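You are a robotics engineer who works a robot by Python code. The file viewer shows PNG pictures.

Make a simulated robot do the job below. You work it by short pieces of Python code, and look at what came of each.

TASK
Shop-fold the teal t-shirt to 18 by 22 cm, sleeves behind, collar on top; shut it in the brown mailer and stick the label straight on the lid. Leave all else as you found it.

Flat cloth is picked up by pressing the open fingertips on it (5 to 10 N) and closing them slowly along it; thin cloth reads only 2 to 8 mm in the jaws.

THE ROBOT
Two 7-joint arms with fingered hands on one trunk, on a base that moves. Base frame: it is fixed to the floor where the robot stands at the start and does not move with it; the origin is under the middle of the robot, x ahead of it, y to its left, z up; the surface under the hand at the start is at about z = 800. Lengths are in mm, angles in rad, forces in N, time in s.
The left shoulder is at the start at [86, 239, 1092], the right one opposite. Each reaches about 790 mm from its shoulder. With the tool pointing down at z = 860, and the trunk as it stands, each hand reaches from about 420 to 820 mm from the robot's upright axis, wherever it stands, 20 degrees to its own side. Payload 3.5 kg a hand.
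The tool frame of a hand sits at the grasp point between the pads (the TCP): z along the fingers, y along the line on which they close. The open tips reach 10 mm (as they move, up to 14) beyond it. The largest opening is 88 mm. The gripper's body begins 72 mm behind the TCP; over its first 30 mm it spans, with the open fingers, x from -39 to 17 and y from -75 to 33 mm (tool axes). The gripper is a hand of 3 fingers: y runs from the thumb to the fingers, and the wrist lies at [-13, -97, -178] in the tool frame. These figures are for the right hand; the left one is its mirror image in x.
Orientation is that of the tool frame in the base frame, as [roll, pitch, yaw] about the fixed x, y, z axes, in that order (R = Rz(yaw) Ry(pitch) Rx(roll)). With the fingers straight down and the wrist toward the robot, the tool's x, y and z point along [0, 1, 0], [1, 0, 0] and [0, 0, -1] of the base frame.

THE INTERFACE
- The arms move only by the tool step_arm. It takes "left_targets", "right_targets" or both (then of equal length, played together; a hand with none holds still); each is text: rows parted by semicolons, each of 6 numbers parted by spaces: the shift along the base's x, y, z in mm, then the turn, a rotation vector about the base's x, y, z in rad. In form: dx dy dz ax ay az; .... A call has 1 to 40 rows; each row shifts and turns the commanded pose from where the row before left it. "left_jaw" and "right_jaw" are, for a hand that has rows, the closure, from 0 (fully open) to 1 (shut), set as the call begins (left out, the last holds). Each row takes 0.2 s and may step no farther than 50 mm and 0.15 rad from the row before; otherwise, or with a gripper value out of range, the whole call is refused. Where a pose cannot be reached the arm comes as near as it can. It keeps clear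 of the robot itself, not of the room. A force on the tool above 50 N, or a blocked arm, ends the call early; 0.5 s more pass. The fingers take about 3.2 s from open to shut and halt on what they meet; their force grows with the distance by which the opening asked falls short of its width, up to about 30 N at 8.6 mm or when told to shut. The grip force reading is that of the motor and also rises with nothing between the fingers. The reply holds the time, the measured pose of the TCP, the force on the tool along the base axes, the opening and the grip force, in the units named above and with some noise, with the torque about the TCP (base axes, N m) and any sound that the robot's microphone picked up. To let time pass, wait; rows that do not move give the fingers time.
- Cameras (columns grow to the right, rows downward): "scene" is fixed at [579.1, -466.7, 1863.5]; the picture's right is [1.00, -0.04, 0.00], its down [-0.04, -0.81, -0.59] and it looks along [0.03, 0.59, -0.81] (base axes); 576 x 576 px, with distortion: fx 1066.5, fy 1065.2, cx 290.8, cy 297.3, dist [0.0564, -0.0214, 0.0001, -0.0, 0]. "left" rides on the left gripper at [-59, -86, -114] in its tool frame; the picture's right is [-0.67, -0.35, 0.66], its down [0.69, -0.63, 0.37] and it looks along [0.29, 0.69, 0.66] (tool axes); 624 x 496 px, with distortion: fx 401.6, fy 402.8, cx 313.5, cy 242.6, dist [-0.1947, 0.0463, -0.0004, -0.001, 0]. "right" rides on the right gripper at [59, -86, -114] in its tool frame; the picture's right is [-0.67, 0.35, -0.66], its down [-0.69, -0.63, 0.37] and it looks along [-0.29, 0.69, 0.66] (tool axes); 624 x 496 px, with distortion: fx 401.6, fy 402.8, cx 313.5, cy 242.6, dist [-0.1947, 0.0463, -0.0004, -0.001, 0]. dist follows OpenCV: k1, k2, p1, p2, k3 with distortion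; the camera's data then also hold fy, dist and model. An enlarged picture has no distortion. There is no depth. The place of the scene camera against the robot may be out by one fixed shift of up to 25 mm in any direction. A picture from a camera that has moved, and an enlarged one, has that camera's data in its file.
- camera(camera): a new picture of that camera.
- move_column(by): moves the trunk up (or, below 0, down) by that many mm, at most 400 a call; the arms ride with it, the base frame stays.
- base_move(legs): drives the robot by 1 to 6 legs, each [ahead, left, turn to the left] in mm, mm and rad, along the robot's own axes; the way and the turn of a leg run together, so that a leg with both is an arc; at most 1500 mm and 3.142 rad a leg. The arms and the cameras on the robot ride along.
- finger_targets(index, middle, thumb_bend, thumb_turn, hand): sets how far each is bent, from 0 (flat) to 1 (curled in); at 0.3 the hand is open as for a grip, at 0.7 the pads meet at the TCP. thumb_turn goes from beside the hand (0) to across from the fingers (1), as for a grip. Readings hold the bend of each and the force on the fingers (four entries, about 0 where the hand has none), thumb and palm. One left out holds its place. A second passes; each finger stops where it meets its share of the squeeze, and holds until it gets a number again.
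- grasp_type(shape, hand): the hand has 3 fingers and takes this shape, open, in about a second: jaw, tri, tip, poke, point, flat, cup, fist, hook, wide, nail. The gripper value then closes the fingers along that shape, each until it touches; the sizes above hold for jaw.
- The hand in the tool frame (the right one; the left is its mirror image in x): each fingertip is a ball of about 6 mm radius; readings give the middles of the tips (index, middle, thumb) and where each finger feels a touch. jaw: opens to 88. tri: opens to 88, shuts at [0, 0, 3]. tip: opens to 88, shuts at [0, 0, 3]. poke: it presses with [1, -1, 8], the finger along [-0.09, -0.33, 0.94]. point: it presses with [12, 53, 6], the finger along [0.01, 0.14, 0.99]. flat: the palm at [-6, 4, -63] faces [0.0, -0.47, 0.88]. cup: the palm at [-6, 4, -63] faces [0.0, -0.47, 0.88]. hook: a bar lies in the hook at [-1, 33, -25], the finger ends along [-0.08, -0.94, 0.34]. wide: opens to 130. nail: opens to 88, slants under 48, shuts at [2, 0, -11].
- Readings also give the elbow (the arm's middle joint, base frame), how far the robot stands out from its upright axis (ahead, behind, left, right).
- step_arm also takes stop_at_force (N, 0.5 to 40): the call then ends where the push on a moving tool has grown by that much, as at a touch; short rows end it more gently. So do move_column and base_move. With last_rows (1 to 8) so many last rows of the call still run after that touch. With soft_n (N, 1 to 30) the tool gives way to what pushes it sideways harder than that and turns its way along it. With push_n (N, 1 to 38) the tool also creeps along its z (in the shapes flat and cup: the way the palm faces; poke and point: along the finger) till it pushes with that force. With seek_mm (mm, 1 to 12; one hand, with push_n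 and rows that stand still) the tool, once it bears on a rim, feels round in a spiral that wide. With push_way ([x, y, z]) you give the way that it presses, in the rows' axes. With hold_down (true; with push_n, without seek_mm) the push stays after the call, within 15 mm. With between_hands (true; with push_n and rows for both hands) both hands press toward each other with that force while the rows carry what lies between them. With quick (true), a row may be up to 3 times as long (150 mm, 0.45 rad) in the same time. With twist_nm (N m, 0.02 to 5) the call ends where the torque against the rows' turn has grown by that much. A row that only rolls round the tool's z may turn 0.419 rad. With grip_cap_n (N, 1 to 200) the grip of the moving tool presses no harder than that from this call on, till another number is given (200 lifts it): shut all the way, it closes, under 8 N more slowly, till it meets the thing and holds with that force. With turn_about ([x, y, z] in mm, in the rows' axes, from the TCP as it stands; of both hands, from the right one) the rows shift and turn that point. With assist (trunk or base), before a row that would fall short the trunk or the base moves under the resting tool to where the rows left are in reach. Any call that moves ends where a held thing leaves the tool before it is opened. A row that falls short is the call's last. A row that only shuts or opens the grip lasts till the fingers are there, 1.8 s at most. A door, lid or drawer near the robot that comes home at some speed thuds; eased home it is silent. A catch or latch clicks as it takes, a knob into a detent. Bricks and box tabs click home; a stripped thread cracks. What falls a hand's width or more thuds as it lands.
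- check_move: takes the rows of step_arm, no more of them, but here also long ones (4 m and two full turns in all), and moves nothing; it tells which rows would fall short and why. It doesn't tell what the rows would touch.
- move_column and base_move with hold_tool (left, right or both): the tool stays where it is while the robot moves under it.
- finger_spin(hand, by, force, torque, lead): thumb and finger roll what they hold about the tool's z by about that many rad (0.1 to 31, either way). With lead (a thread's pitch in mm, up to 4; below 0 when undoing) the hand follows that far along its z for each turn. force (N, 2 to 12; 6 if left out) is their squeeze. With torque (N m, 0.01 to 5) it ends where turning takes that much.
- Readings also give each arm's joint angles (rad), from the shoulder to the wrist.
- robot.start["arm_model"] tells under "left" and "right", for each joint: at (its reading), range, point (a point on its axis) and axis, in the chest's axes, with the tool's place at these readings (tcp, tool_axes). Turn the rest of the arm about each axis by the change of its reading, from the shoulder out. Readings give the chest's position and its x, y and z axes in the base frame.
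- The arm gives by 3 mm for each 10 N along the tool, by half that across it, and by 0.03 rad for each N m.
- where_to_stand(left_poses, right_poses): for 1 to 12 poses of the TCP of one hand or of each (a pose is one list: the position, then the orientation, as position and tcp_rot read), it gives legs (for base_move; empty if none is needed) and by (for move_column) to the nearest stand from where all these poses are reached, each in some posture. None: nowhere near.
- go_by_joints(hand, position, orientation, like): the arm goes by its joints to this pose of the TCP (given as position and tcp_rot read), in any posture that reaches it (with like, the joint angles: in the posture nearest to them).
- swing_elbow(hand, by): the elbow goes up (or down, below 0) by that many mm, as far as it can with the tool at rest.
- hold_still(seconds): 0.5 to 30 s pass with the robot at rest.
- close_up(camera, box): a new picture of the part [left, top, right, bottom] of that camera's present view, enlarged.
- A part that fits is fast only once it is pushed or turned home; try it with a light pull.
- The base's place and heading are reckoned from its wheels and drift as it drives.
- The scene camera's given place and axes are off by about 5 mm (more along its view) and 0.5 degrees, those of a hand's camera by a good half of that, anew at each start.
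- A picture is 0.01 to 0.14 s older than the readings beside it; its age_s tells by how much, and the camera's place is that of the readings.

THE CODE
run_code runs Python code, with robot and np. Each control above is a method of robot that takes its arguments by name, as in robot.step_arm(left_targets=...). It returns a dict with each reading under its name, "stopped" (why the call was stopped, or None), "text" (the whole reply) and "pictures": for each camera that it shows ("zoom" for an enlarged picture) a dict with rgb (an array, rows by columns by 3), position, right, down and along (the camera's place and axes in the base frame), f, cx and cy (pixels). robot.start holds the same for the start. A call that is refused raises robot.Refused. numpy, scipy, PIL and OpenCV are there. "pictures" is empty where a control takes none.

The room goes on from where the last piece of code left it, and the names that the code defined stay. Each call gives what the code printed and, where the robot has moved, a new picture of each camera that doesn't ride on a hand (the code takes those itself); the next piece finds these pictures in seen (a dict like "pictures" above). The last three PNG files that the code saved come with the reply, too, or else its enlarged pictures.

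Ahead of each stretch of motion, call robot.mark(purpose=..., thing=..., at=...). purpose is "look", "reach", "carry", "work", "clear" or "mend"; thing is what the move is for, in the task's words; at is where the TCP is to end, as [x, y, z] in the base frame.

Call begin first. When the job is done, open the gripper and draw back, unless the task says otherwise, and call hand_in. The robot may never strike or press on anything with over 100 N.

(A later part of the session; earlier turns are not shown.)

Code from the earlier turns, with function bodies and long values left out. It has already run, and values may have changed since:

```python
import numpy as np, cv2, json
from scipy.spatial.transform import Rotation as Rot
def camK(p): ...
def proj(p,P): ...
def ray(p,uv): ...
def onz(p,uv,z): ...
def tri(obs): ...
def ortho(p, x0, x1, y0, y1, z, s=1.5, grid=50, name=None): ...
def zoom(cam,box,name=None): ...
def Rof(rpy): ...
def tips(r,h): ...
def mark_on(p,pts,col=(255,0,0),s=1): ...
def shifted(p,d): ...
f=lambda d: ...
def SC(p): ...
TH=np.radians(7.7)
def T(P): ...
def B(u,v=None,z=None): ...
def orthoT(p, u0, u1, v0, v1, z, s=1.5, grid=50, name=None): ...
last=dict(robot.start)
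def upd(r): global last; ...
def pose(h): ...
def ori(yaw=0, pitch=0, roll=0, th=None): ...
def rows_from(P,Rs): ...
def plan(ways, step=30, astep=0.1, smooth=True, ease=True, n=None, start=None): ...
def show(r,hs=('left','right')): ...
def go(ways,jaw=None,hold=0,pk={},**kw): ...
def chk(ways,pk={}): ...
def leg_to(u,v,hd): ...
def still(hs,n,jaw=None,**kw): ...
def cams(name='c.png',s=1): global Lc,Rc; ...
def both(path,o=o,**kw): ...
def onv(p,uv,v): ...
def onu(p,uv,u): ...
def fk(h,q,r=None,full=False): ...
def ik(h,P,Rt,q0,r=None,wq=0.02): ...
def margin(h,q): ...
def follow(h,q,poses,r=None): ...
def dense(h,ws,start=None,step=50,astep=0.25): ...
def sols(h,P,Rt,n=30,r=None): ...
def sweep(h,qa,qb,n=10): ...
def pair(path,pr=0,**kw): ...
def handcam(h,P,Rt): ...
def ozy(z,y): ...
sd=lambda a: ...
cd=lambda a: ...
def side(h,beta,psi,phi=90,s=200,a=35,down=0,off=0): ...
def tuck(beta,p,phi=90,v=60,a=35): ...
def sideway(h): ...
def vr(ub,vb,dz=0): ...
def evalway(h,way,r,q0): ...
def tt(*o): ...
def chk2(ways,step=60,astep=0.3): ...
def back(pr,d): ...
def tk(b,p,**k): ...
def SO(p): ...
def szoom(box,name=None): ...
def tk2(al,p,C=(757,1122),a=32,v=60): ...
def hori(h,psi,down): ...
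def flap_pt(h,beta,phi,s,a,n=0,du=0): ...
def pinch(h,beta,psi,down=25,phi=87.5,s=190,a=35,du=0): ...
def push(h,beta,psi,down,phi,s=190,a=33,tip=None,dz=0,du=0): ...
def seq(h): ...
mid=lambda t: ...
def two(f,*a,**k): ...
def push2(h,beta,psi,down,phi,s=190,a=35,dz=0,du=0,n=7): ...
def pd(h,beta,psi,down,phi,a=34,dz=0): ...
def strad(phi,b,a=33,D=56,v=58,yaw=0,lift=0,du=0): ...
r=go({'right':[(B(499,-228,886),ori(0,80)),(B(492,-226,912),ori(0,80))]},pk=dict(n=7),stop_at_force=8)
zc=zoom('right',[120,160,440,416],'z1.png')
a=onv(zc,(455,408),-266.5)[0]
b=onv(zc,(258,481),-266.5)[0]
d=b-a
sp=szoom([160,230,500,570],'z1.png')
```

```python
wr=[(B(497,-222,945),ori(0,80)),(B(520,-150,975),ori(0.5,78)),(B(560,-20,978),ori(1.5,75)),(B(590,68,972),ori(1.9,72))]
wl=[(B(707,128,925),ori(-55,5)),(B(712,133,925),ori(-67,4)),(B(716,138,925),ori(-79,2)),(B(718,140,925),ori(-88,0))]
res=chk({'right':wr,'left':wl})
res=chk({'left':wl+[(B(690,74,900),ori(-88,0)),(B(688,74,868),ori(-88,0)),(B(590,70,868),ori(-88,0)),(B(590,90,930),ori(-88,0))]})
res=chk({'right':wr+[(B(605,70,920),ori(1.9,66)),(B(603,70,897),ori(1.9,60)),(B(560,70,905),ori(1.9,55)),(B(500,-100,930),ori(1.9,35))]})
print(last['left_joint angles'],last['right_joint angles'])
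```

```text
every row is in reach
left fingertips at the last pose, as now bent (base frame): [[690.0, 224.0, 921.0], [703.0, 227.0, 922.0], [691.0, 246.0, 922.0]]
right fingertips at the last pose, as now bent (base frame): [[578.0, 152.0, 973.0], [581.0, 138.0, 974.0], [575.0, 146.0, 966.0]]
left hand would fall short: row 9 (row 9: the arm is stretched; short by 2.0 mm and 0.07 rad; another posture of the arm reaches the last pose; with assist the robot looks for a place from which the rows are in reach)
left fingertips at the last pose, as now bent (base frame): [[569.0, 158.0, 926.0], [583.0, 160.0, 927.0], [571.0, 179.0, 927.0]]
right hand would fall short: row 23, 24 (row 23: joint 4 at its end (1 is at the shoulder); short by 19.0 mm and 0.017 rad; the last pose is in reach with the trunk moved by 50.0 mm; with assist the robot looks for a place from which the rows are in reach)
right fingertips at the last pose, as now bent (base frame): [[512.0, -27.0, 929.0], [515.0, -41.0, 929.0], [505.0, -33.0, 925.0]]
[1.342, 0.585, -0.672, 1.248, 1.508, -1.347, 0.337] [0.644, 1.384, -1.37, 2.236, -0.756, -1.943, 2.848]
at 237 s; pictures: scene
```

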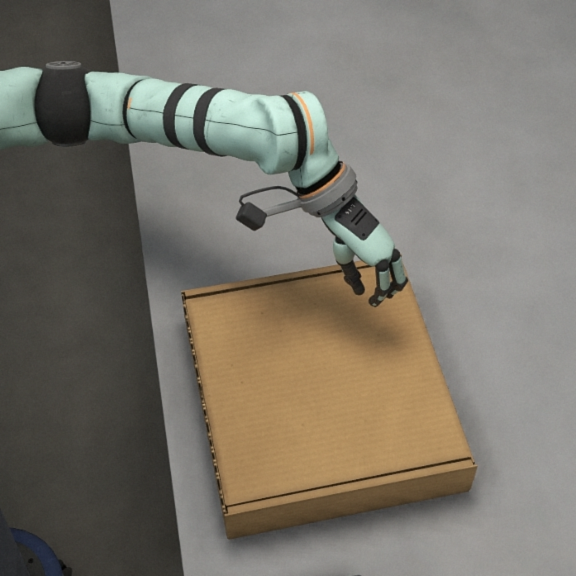

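```python
def lori(yaw,lean):
    Z=Rot.from_euler('z',TH); return Z*Rot.from_euler('y',-np.radians(lean))*Z.inv()*ori(yaw,0)
print(TH, T(lori(-88,10).apply([0,0,1])), T(lori(-88,10).apply([0,1,0])))
wr=[(B(497,-222,945),ori(0,80)),(B(520,-150,975),ori(0.5,78)),(B(560,-20,978),ori(1.5,75)),(B(590,68,972),ori(1.9,72))]
wl=[(B(705,128,924),lori(-53,5)),(B(706,133,924),lori(-65,7)),(B(707,138,924),lori(-78,9)),(B(708,142,924),lori(-88,10))]
res=chk({'left':wl+[(B(690,74,900),lori(-88,10)),(B(688,74,866),lori(-88,10)),(B(590,70,866),lori(-88,10)),(B(590,90,930),lori(-88,10))]})
if 'fall short' not in res['text']:
    r=go({'right':wr,'left':wl},jaw={'left':0.55},pk=dict(step=24),hold=1)
    print(T(tips(r,'right')), r['right_touch']); print(T(tips(r,'left')))
    cams(); sp=szoom([160,230,500,570],'z1.png')
```

```text
0.13439035240356337 [ 1.73648178e-01  1.76402439e-18 -9.84807753e-01] [ 0.03436929 -0.99939083  0.00606023]
every row is in reach
left fingertips at the last pose, as now bent (base frame): [[570.0, 158.0, 926.0], [584.0, 160.0, 929.0], [571.0, 179.0, 927.0]]
t 241.7 stopped None
right uvz [589.6  67.6 972.6] ypr [ 1.8 72.   0.4] F [2.6 3.7 1.7] w 0.0 gf 9.1 ff [5.5, 2.8, 0.0, 0.0, 8.2, 0.0] elbow [ 376. -240.  947.]
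left uvz [708.6 142.5 924.2] ypr [-88.2   0.8  10. ] F [ 0.5 -0.8  0.1] w 37.6 gf 0.0 ff [0.0, 0.0, 0.1, 0.1, 0.0, 0.1] elbow [ 422.  347. 1042.]
[[592.94592353  71.83673344 975.03818664]
 [593.21065236  57.73657601 975.19780833]
 [589.90814073  67.43775281 967.13117424]] [[4.6, -2.1, 3.7], [-9.7, -1.5, 2.2], [-0.2, -1.0, 2.1]]
[[705.4079747  116.66277722 919.50374347]
 [718.23037371 117.19978189 922.16413995]
 [708.32297448 168.90073655 920.66923963]]
at 242 s; pictures: scene, c.png, z1.png
```

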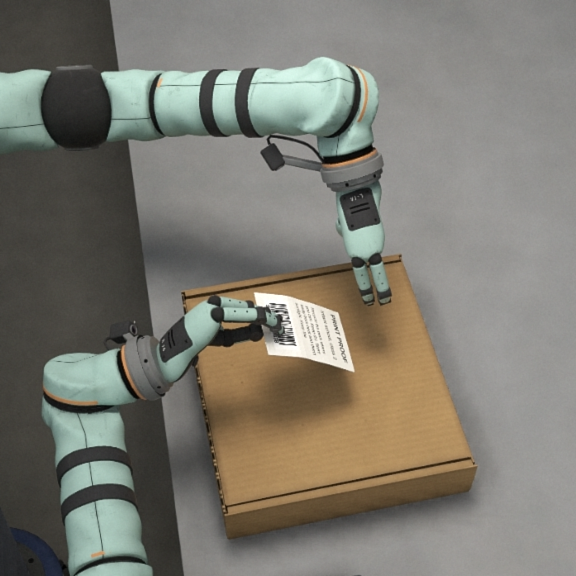

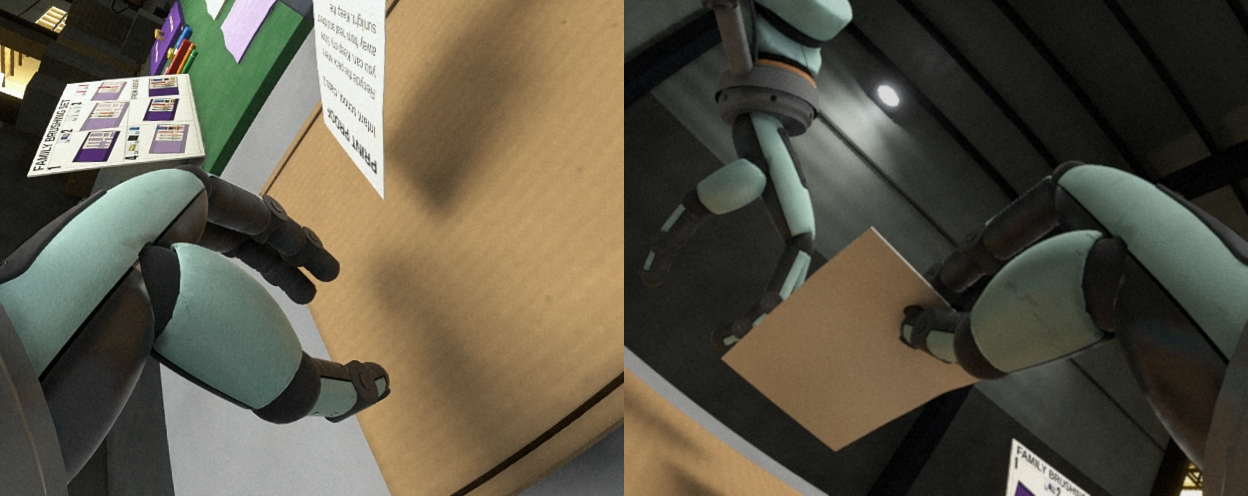

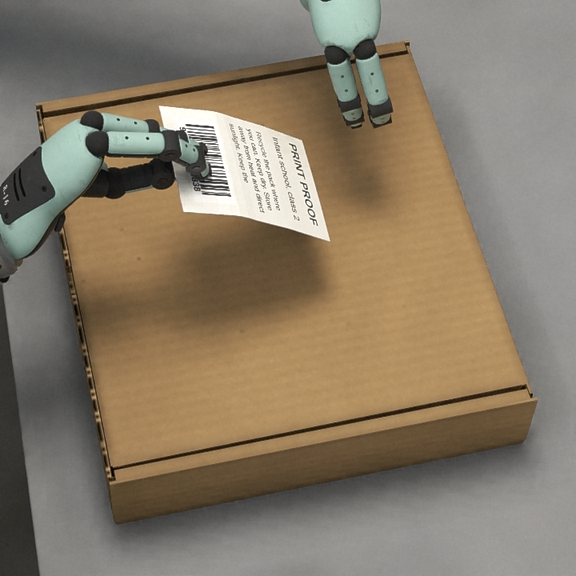

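```python
s1=szoom([240,280,370,385],'z1.png')
r1=zoom('right',[80,210,380,460],'z2.png')
l1=zoom('left',[260,40,460,220],'z3.png')
print(s1['rgb'].shape,r1['rgb'].shape,l1['rgb'].shape)
```

```text
(576, 576, 3) (497, 624, 3) (497, 624, 3)
at 242 s; pictures: z1.png, z2.png, z3.png
```

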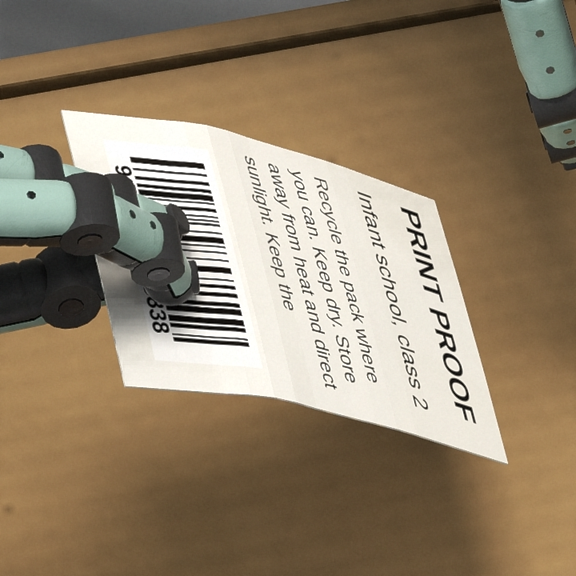

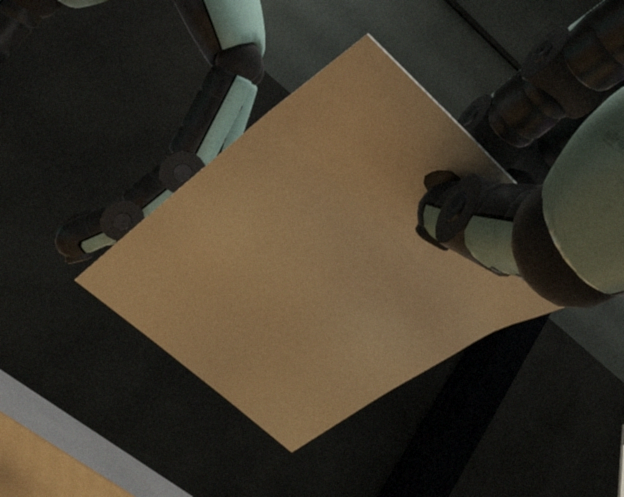

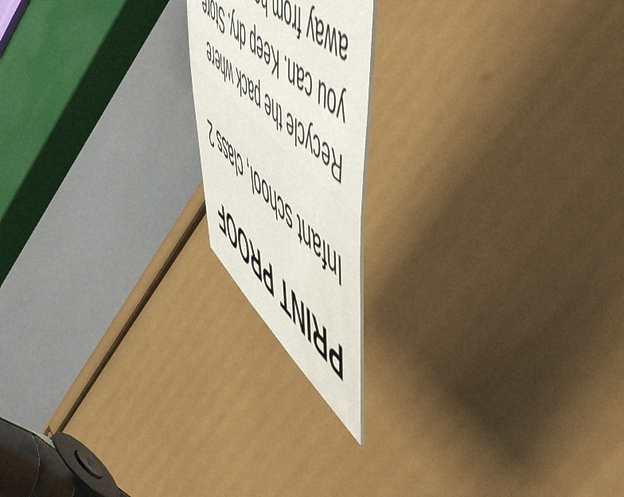

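```python
FL=tt((s1,(434,200)),(r1,(74,281)),(l1,(362,445))); FR=tt((s1,(508,464)),(r1,(292,452)),(l1,(210,246)))
print(FL,FR)
print(tt((s1,(434,200)),(r1,(74,281))),tt((s1,(508,464)),(r1,(292,452))))
print(tt((l1,(362,445)),(r1,(74,281))),tt((l1,(210,246)),(r1,(292,452))))
print('NL',tt((s1,(61,110)),(r1,(369,34))))
print('kinkR',tt((s1,(287,399)),(r1,(497,331))))
print('NR', [T(onz(s1,(124,387),z)).round(1) for z in (972,975,978)])
print('NL', [T(onz(s1,(61,110),z)).round(1) for z in (972,975,978)])
print('FL', [T(onz(s1,(434,200),z)).round(1) for z in (910,915,920)])
print('FR', [T(onz(s1,(508,464),z)).round(1) for z in (910,915,920)])
```

```text
(array([667.1, 112.3, 911.9]), [2.0, 2.3, 1.3]) (array([668.2,  36.2, 908.9]), [1.9, 2.3, 0.9])
(array([665.8, 111.8, 912.5]), [1.9, 1.9]) (array([667.4,  36. , 909.3]), [2.0, 2.0])
(array([668.7, 110.7, 910.5]), [0.9, 0.9]) (array([669.5,  33.7, 907.5]), [0.6, 0.6])
NL (array([574.7, 107.4, 978.3]), [1.4, 1.4])
kinkR (array([612.9,  31.1, 959.8]), [2.1, 2.1])
NR [array([[576.8,  35.3, 972. ]]), array([[576.6,  33.3, 975. ]]), array([[576.3,  31.4, 978. ]])]
NL [array([[575.1, 113.8, 972. ]]), array([[574.8, 111.6, 975. ]]), array([[574.6, 109.4, 978. ]])]
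FL [array([[666.6, 115.8, 910. ]]), array([[665.7, 112.4, 915. ]]), array([[664.8, 108.9, 920. ]])]
FR [array([[668.2,  37.7, 910. ]]), array([[667.3,  34.7, 915. ]]), array([[666.4,  31.7, 920. ]])]
at 242 s; pictures: none, as the robot has not moved
```

```python
wr=[(B(608,68.3,945),ori(1.9,71)),(B(620,68.8,922),ori(1.9,70)),(B(614,68.6,909),ori(1.9,66)),(B(608.5,68.4,897),ori(1.9,62))]
robot.mark(purpose='carry',thing='label',at=list(wr[-1][0]))
res=chk({'right':wr})
r=go({'right':wr},pk=dict(n=12),stop_at_force=8)
print(T(tips(r,'right')), r['right_touch'])
cams(); s1=szoom([240,310,390,440],'z1.png')
sp=szoom([160,230,500,570]); orthoT(sp,480,800,-100,240,861,s=3,grid=50,name='z2.png')
```

```text
every row is in reach
right fingertips at the last pose, as now bent (base frame): [[597.0, 154.0, 898.0], [600.0, 141.0, 898.0], [593.0, 150.0, 890.0]]
t 245.9 stopped None
right uvz [608.9  69.2 896.3] ypr [ 2.6 61.7 -0.6] F [2.7 2.9 2.6] w 0.0 gf 8.7 ff [5.5, 3.1, 0.0, 0.1, 8.3, 0.1] elbow [ 366. -234.  929.]
[[613.24167518  73.9071349  896.89940464]
 [612.90813206  59.39290816 898.34022766]
 [608.21800741  68.99386577 890.86263823]] [[5.9, -0.8, 2.8], [-10.1, -0.9, 2.1], [-0.3, -1.2, 2.6]]
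at 246 s; pictures: scene, c.png, z1.png, z2.png
```

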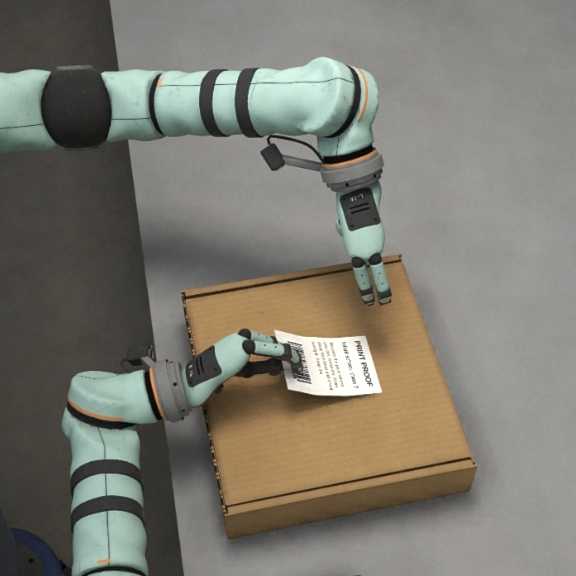

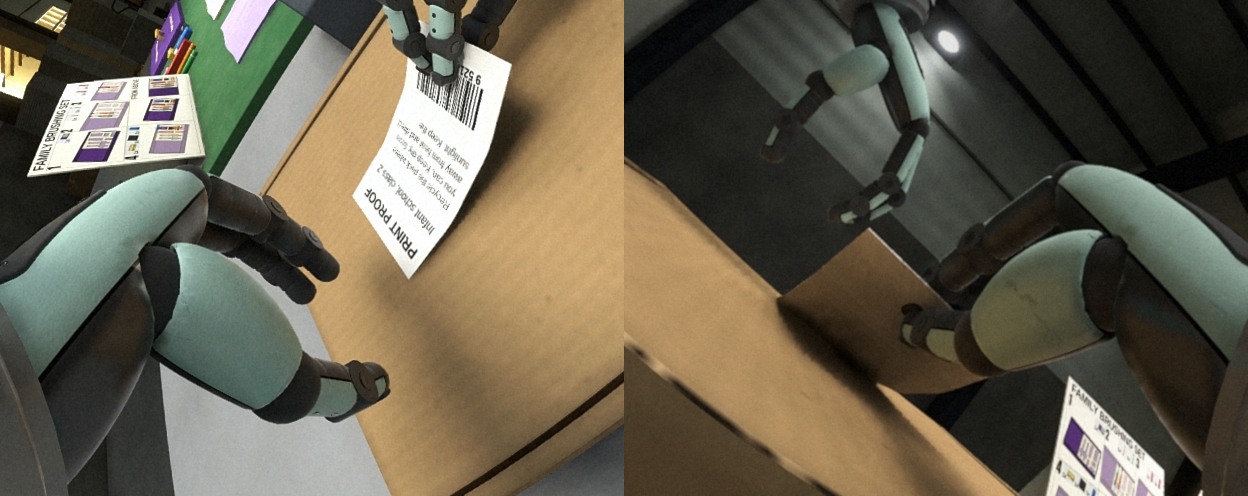

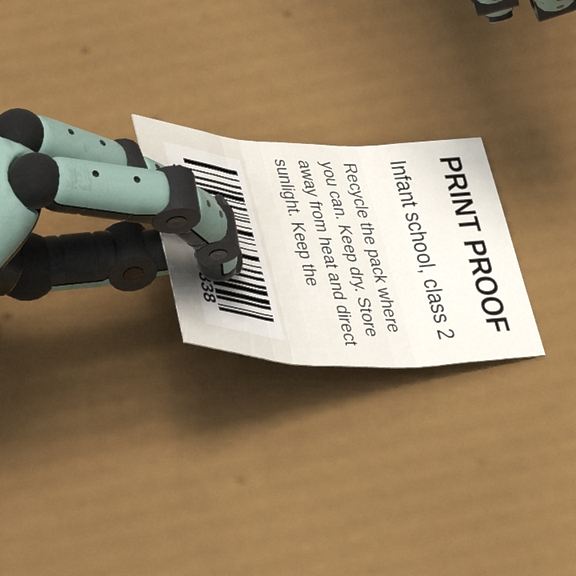

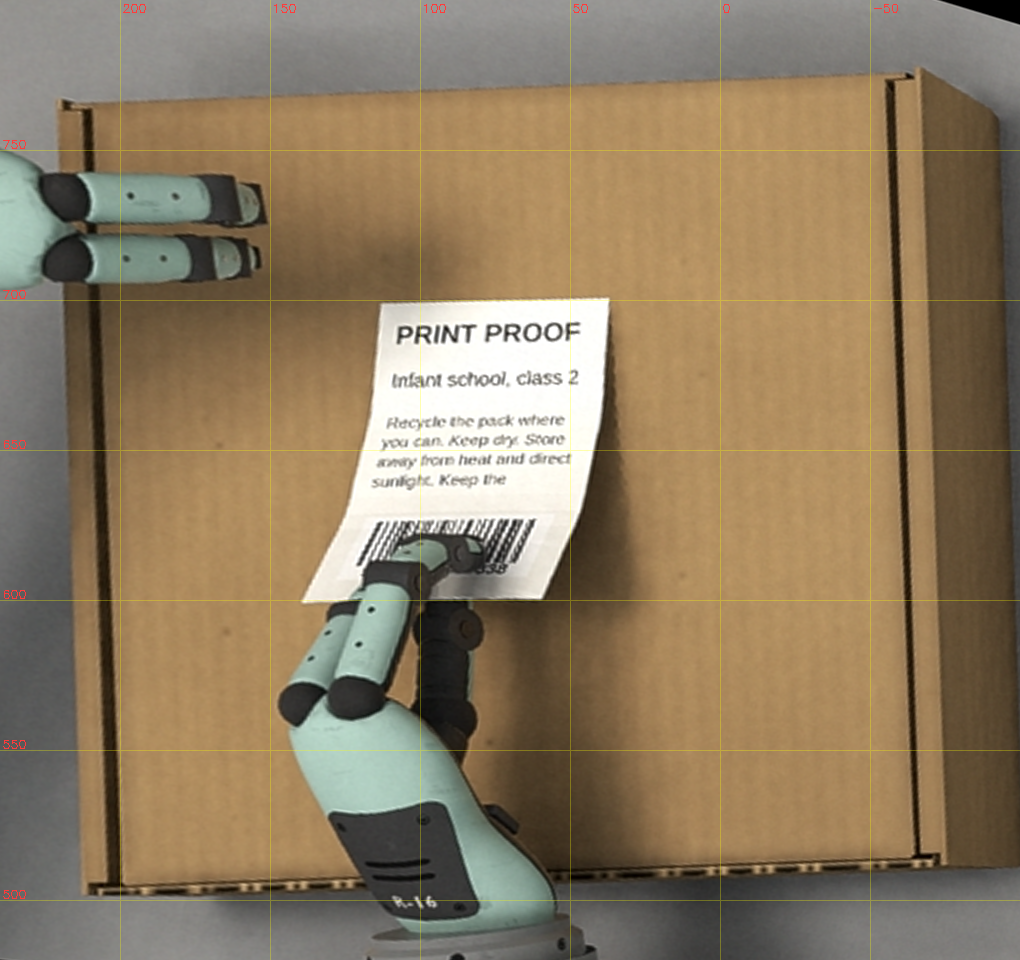

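```python
wl=[(B(692,95,912),lori(-88,9)),(B(687,75,890),lori(-88,8)),(B(686.5,75,877),lori(-88,8))]
res=chk({'left':wl+[(B(686.5,75,864),lori(-88,8))]})
if 'fall short' not in res['text']:
    robot.mark(purpose='work',thing='label',at=list(B(686.5,75,870)))
    P,R=pose('right')
    wr=[(P+B(0.5,0,-0.3),R),(P+B(1,0,-0.7),R),(P+B(2,0,-1.5),R)]
    r=go({'left':wl,'right':wr},pk=dict(n=7))
    P,R=pose('left')
    r=go({'left':[(B(686.5,75,865),lori(-88,8))]},pk=dict(n=5,ease=False),stop_at_force=5)
    r=still(('left',),4,push_n=7,push_way=[0,0,-1],hold_down=True)
    show(r); print(T(tips(r,'left')))
    cams()
    sp=szoom([160,230,500,570]); orthoT(sp,480,800,-100,240,861,s=3,grid=50,name='z2.png')
```

```text
every row is in reach
left fingertips at the last pose, as now bent (base frame): [[670.0, 140.0, 859.0], [684.0, 142.0, 861.0], [666.0, 191.0, 861.0]]
t 247.7 stopped None
left uvz [686.8  74.4 876.9] ypr [-88.1   0.3   8.1] F [ 1.9 -3.   2.3] w 37.6 gf 0.1 ff [0.1, 0.0, 0.0, 0.0, 0.0, 0.0] elbow [ 419.  312. 1018.]
right uvz [611.   68.6 895.4] ypr [ 2.6 61.7 -0.5] F [1.6 3.  1.4] w 0.0 gf 8.6 ff [5.5, 3.1, 0.0, 0.0, 8.3, 0.1] elbow [ 368. -234.  932.]
t 249.2 stopped stopped in row 5 (left hand): the force on the tool changed by as much as was asked; the commanded pose now lies on the row's line, as far along as the tool got
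left uvz [686.6  74.3 871.7] ypr [-88.2   0.4   8.1] F [-0.5 -0.2  3.4] w 38.4 gf 0.0 ff [2.5, 0.0, 0.0, 0.1, 0.0, 0.0] elbow [ 418.  311. 1015.]
t 250.1 stopped None
left uvz [686.2  74.2 871.5] ypr [-87.8   0.2   8.2] F [-0.  -0.1  5.9] w 38.8 gf 0.0 ff [5.9, 0.0, 0.0, 0.0, 0.0, 0.0] elbow [ 418.  311. 1015.]
t 250.1 stopped None
left uvz [686.2  74.2 871.5] ypr [-87.8   0.2   8.2] F [-0.  -0.1  5.9] w 38.8 gf 0.0 ff [5.9, 0.0, 0.0, 0.0, 0.0, 0.0] elbow [ 418.  311. 1015.]
right uvz [610.8  68.3 895.4] ypr [ 2.5 61.7 -0.5] F [2.5 2.3 0.9] w 0.0 gf 8.7 ff [6.7, 2.6, 0.0, 0.1, 9.1, 0.1] elbow [ 368. -234.  932.]
[[682.8791838   49.06441038 867.83649814]
 [695.97269634  48.96687776 868.91372451]
 [685.6831706  100.61036858 868.23880537]]
at 250 s; pictures: scene, c.png, z2.png
```

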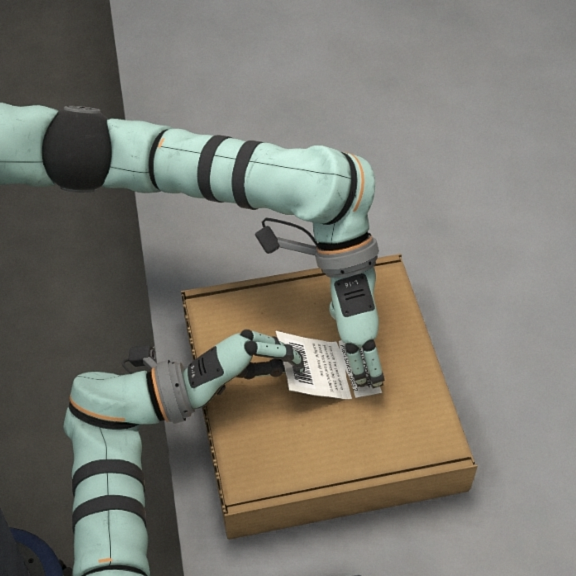

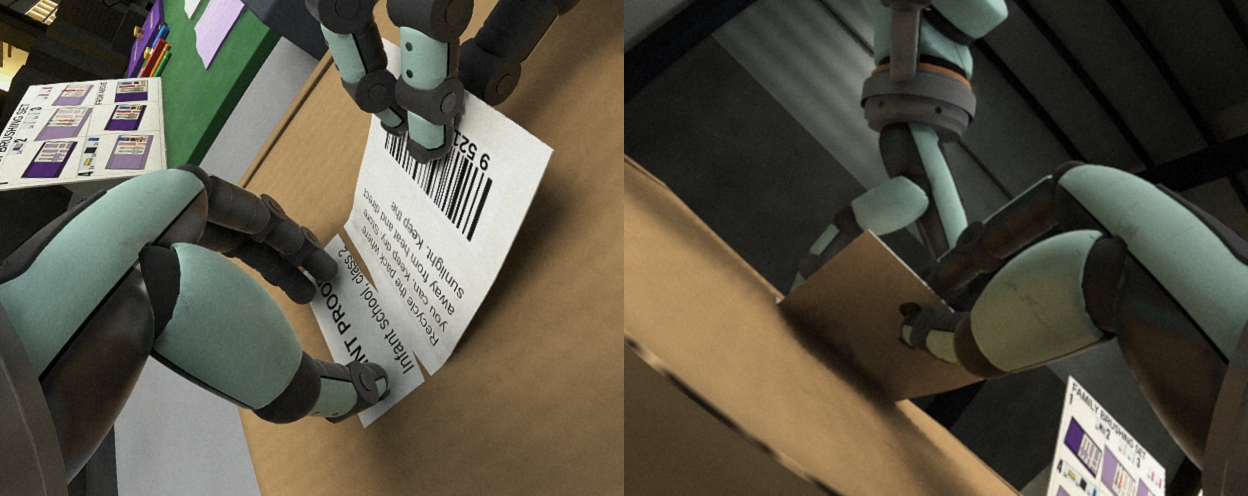

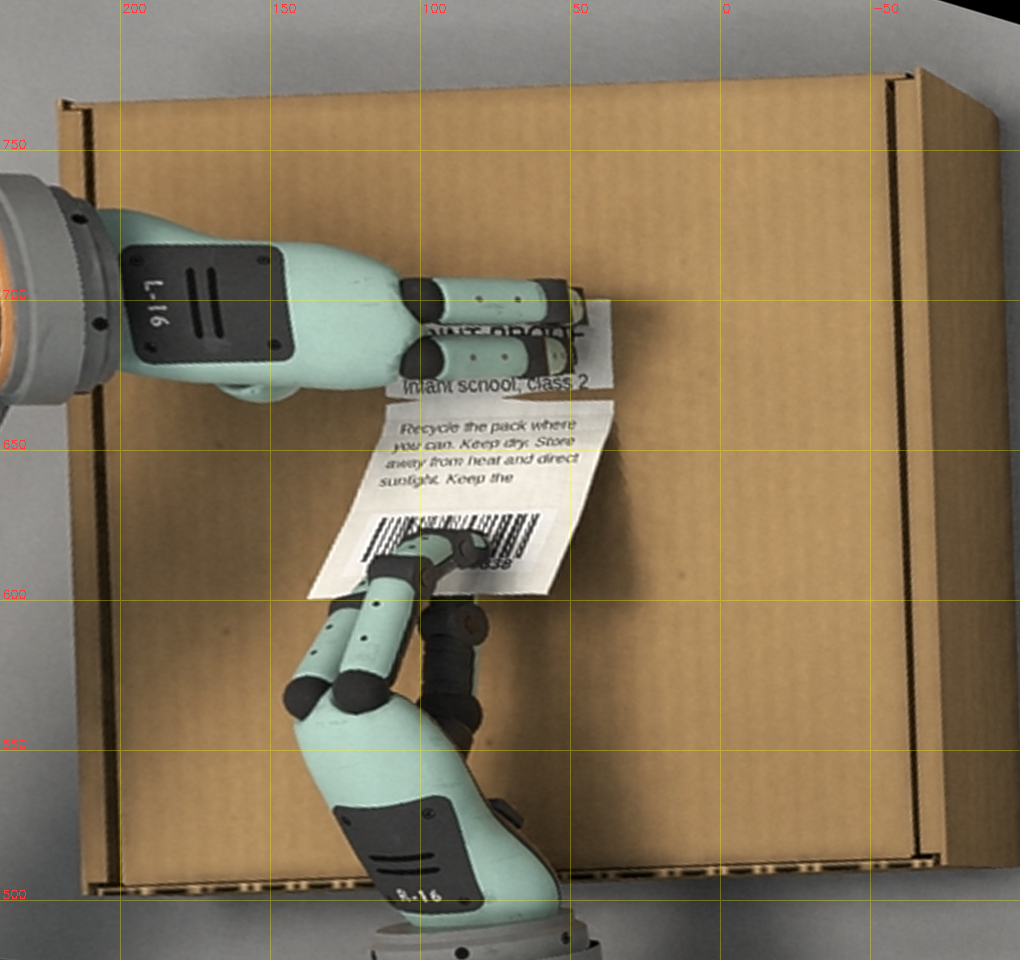

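```python
l1=zoom('left',[290,190,500,440],'z1.png')
s1=szoom([300,325,400,425],'z2.png')
```

```text
at 250 s; pictures: z1.png, z2.png
```

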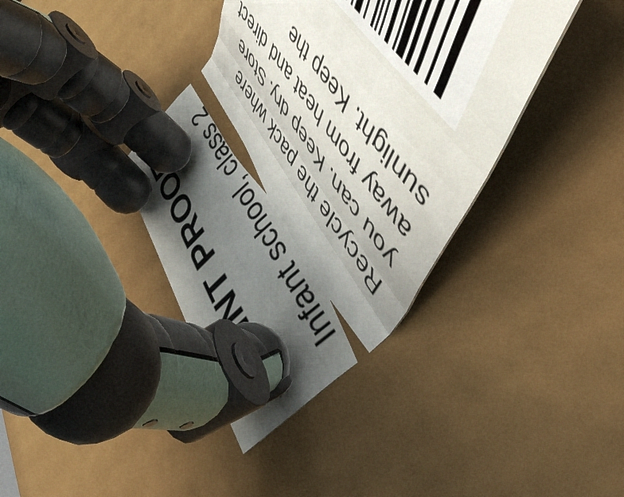

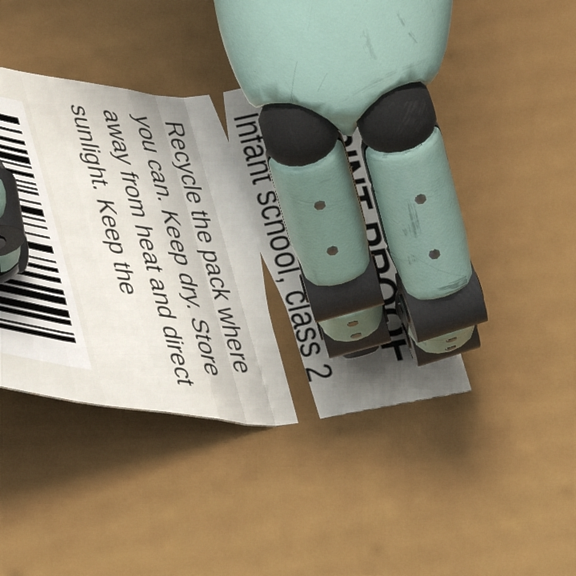

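```python
P,R=pose('right')
wr=[(B(609,68.3,895),R),(B(598,68,895.5),R),(B(578,67.5,898),ori(1.9,60)),(B(550,62,903),ori(1.9,54))]
robot.mark(purpose='clear',thing='label',at=list(wr[-1][0]))
res=chk({'right':wr})
r=still(('right',),1,jaw=0.8)
r=go({'right':wr},pk=dict(n=8),hold=1)
show(r)
cams()
sp=szoom([160,230,500,570]); orthoT(sp,480,800,-100,240,861,s=3,grid=50,name='z2.png')
```

```text
every row is in reach
right fingertips at the last pose, as now bent (base frame): [[540.0, 142.0, 903.0], [543.0, 127.0, 904.0], [535.0, 135.0, 897.0]]
t 251.6 stopped None
right uvz [610.7  68.7 895.7] ypr [ 2.6 61.8 -0.5] F [2.  3.  1.2] w 23.2 gf 0.0 ff [0.0, 0.1, 0.0, 0.0, 0.4, 0.0] elbow [ 368. -234.  932.]
t 254.2 stopped None
right uvz [550.5  61.9 903.1] ypr [ 1.7 53.9  0.3] F [4.2 3.5 2.6] w 17.6 gf 0.0 ff [0.0, 0.0, 0.0, 0.0, 0.1, 0.0] elbow [ 346. -244.  907.]
t 254.2 stopped None
left uvz [685.5  73.5 872. ] ypr [-87.8   0.3   8.2] F [ 2.5 -3.   6.5] w 38.8 gf 0.0 ff [8.1, 0.1, 0.0, 0.1, 0.0, 0.0] elbow [ 418.  311. 1014.]
right uvz [550.5  61.9 903.1] ypr [ 1.7 53.9  0.3] F [4.2 3.5 2.6] w 17.6 gf 0.0 ff [0.0, 0.0, 0.0, 0.0, 0.1, 0.0] elbow [ 346. -244.  907.]
at 254 s; pictures: scene, c.png, z2.png
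```

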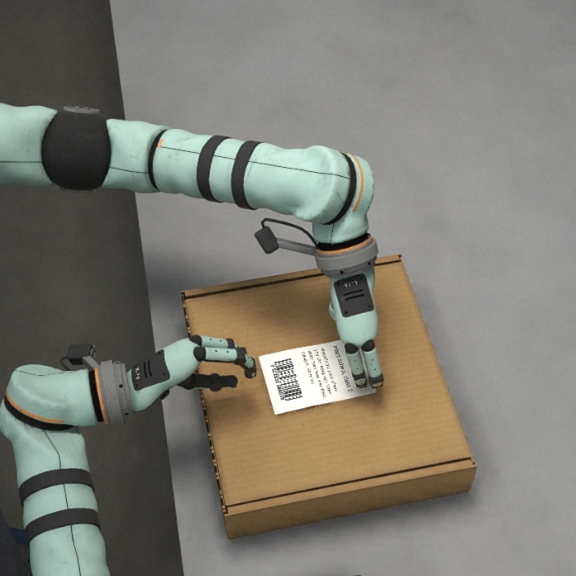

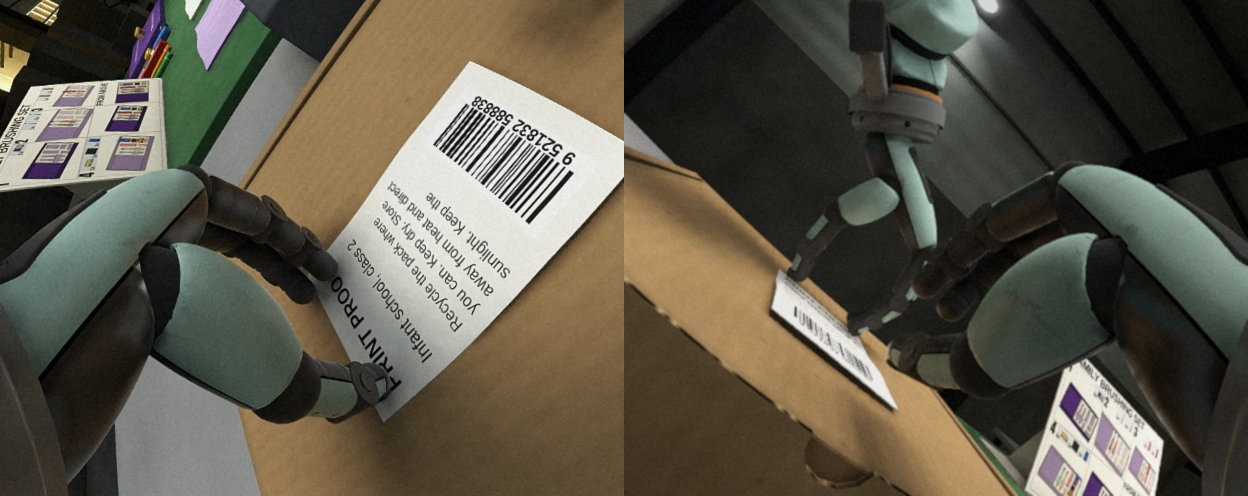

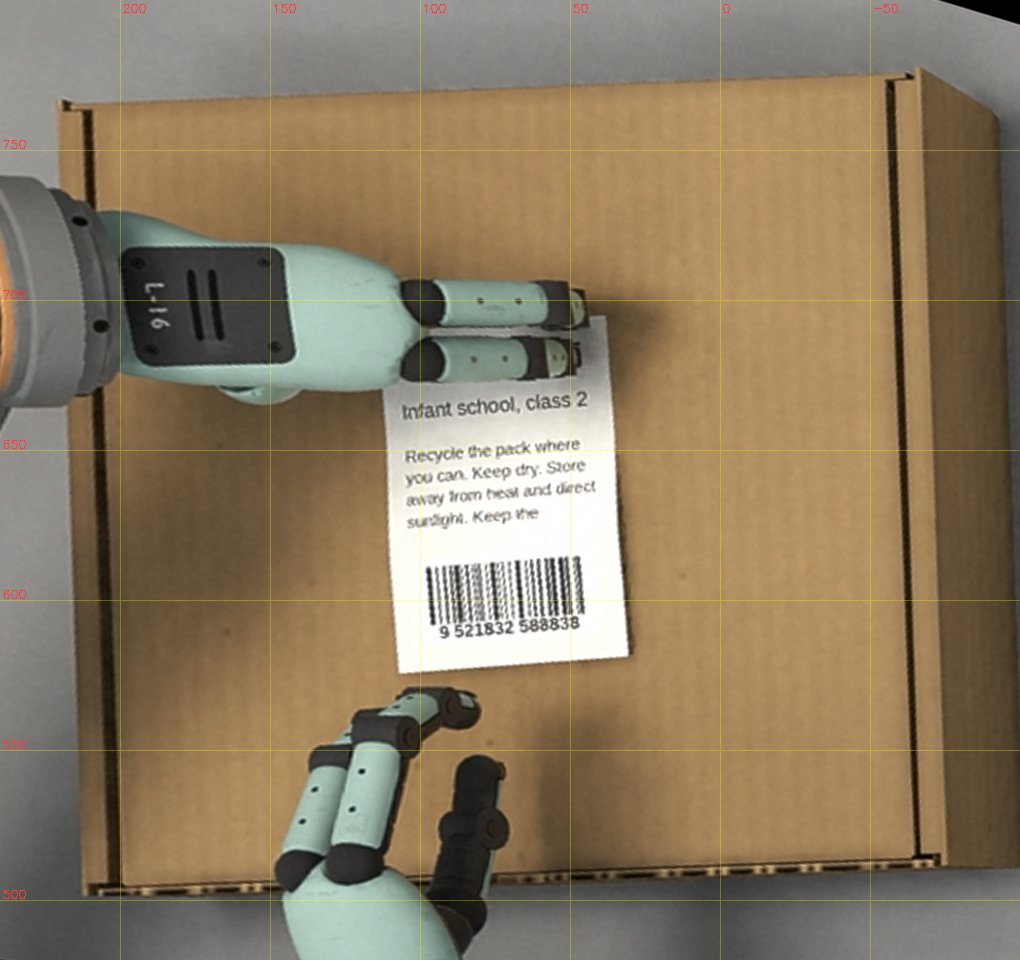

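```python
r1=zoom('right',[125,255,305,425],'z1.png')
l1=zoom('left',[340,40,624,440],'z2.png')
s1=szoom([250,320,390,430],'z3.png')
```

```text
at 254 s; pictures: z1.png, z2.png, z3.png
```

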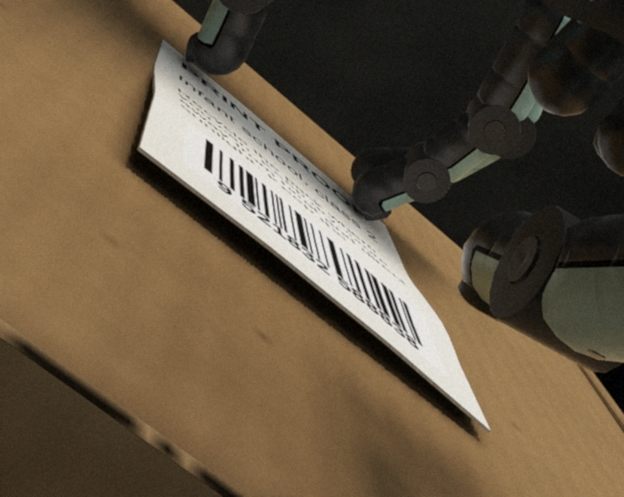

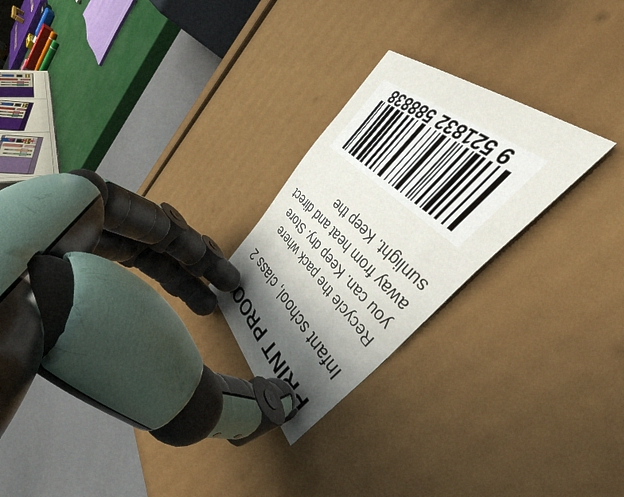

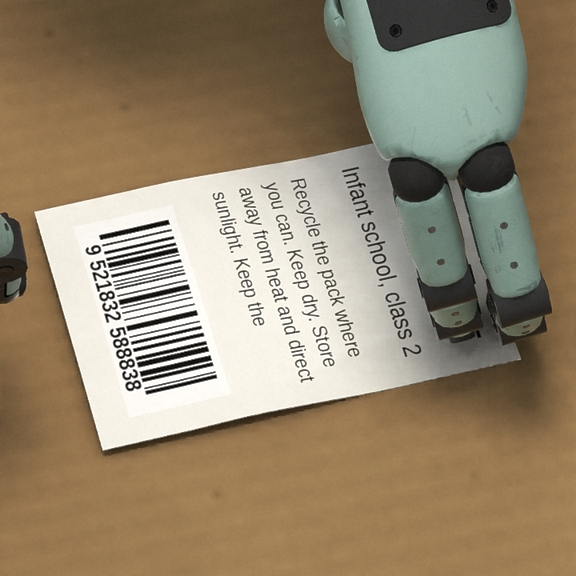

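```python
robot.mark(purpose='work',thing='label',at=list(pose('left')[0]))
rv=B(-np.radians(2.2)/2,0,0)
row1='0 0 -0.4 %.4f %.4f 0'%(rv[0],rv[1])
row2='0 0 0 0 0 %.4f'%(-np.radians(2.6)/3)
r=upd(robot.step_arm(left_targets='; '.join([row1]*2+['0 0 0 0 0 0']+[row2]*3+['0 0 0 0 0 0']),push_n=7,push_way=[0,0,-1],hold_down=True))
show(r,('left',)); print(T(tips(r,'left')))
r1=zoom('right',[125,255,305,425],'z1.png')
sp=szoom([160,230,500,570]); orthoT(sp,480,800,-100,240,861,s=3,grid=50,name='z2.png')
```

```text
t 256.1 stopped None
left uvz [685.3  74.1 872.5] ypr [-90.3   1.9   8. ] F [-1.4 -0.8  7.3] w 38.2 gf 0.0 ff [0.0, 0.0, 0.0, 0.1, 8.4, 0.1] elbow [ 418.  310. 1015.]
[[680.79305227  48.65122567 869.3951158 ]
 [693.94655781  48.42605218 870.64994205]
 [685.07650531 100.65380654 869.24145241]]
at 256 s; pictures: scene, z1.png, z2.png
```

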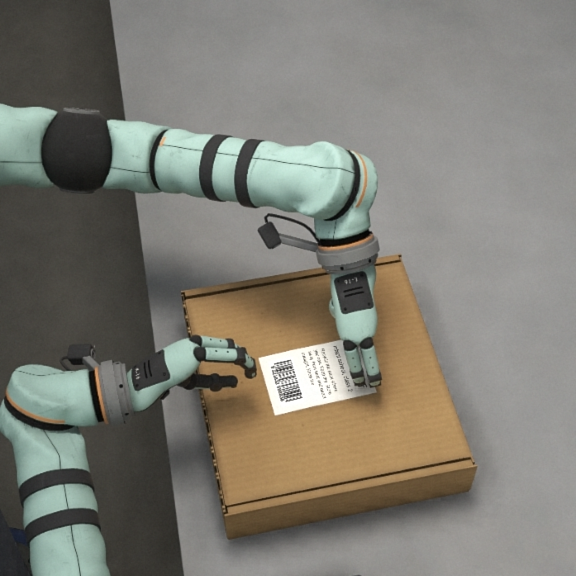

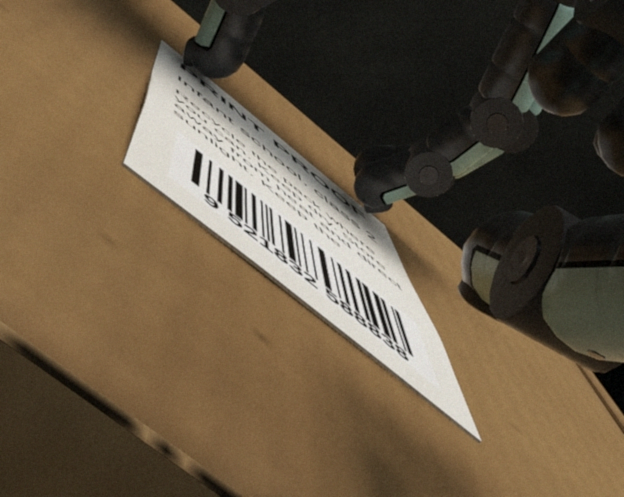

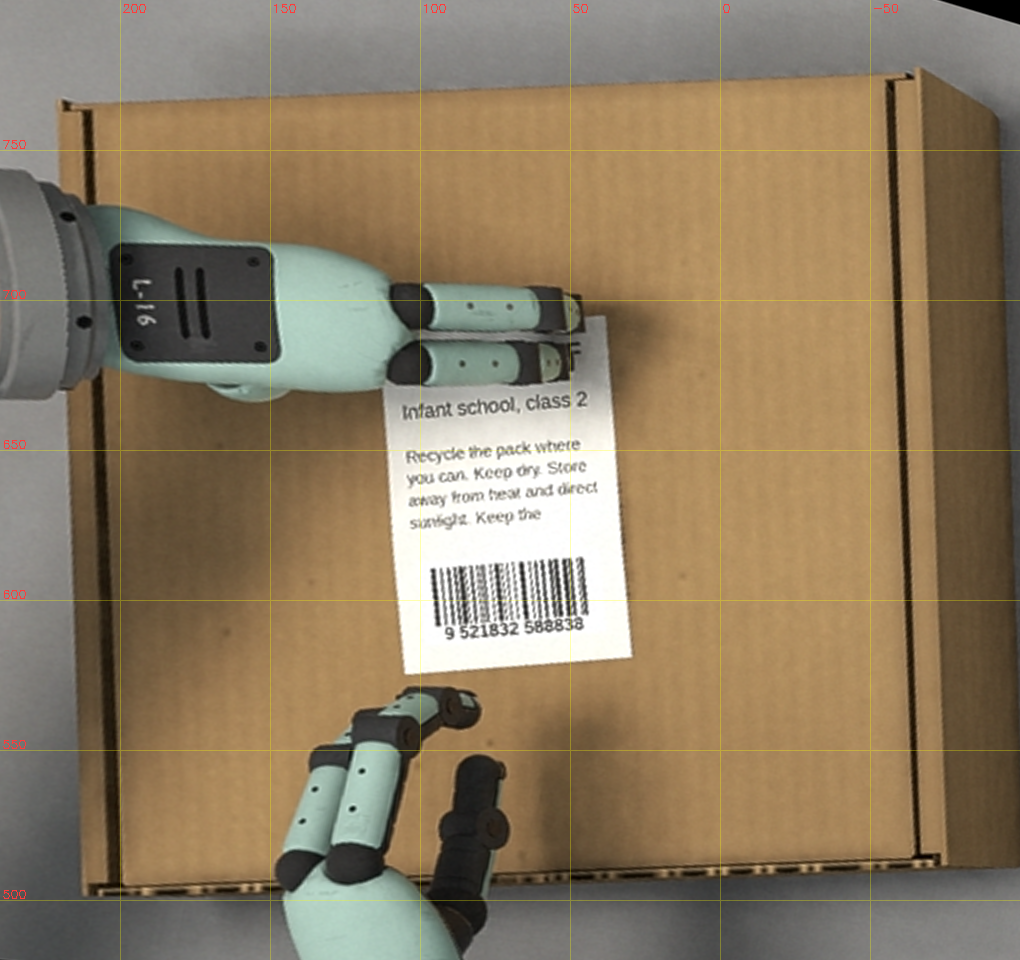

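```python
rv=B(np.radians(0.9),0,0)
row1='0 0 0 %.4f %.4f 0'%(rv[0],rv[1])
r=upd(robot.step_arm(left_targets='; '.join([row1]+['0 0 0 0 0 0']*2),push_n=8,push_way=[0,0,-1],hold_down=True))
show(r,('left',)); ff=r['left_finger forces']
if min(ff[0]+ff[1],ff[4])>1.2:
    row2='0 0 0 0 0 %.4f'%(-np.radians(2.8)/3)
    r=upd(robot.step_arm(left_targets='; '.join([row2]*3+['0 0 0 0 0 0']),push_n=8,push_way=[0,0,-1],hold_down=True))
    show(r,('left',))
print(T(tips(r,'left')))
r1=zoom('right',[125,255,305,425],'z1.png')
sp=szoom([160,230,500,570]); orthoT(sp,480,800,-100,240,861,s=3,grid=50,name='z2.png')
```

```text
t 256.9 stopped None
left uvz [685.6  74.3 871.2] ypr [-90.3   1.1   8.1] F [-1.3 -1.6  7.1] w 39.6 gf 0.0 ff [0.1, 0.0, 0.0, 0.0, 6.1, 0.0] elbow [ 418.  308. 1015.]
[[681.47029269  48.26007219 868.10226386]
 [694.27169914  48.61176432 869.00243347]
 [686.49505844 100.96552506 869.16854993]]
at 257 s; pictures: scene, z1.png, z2.png
```

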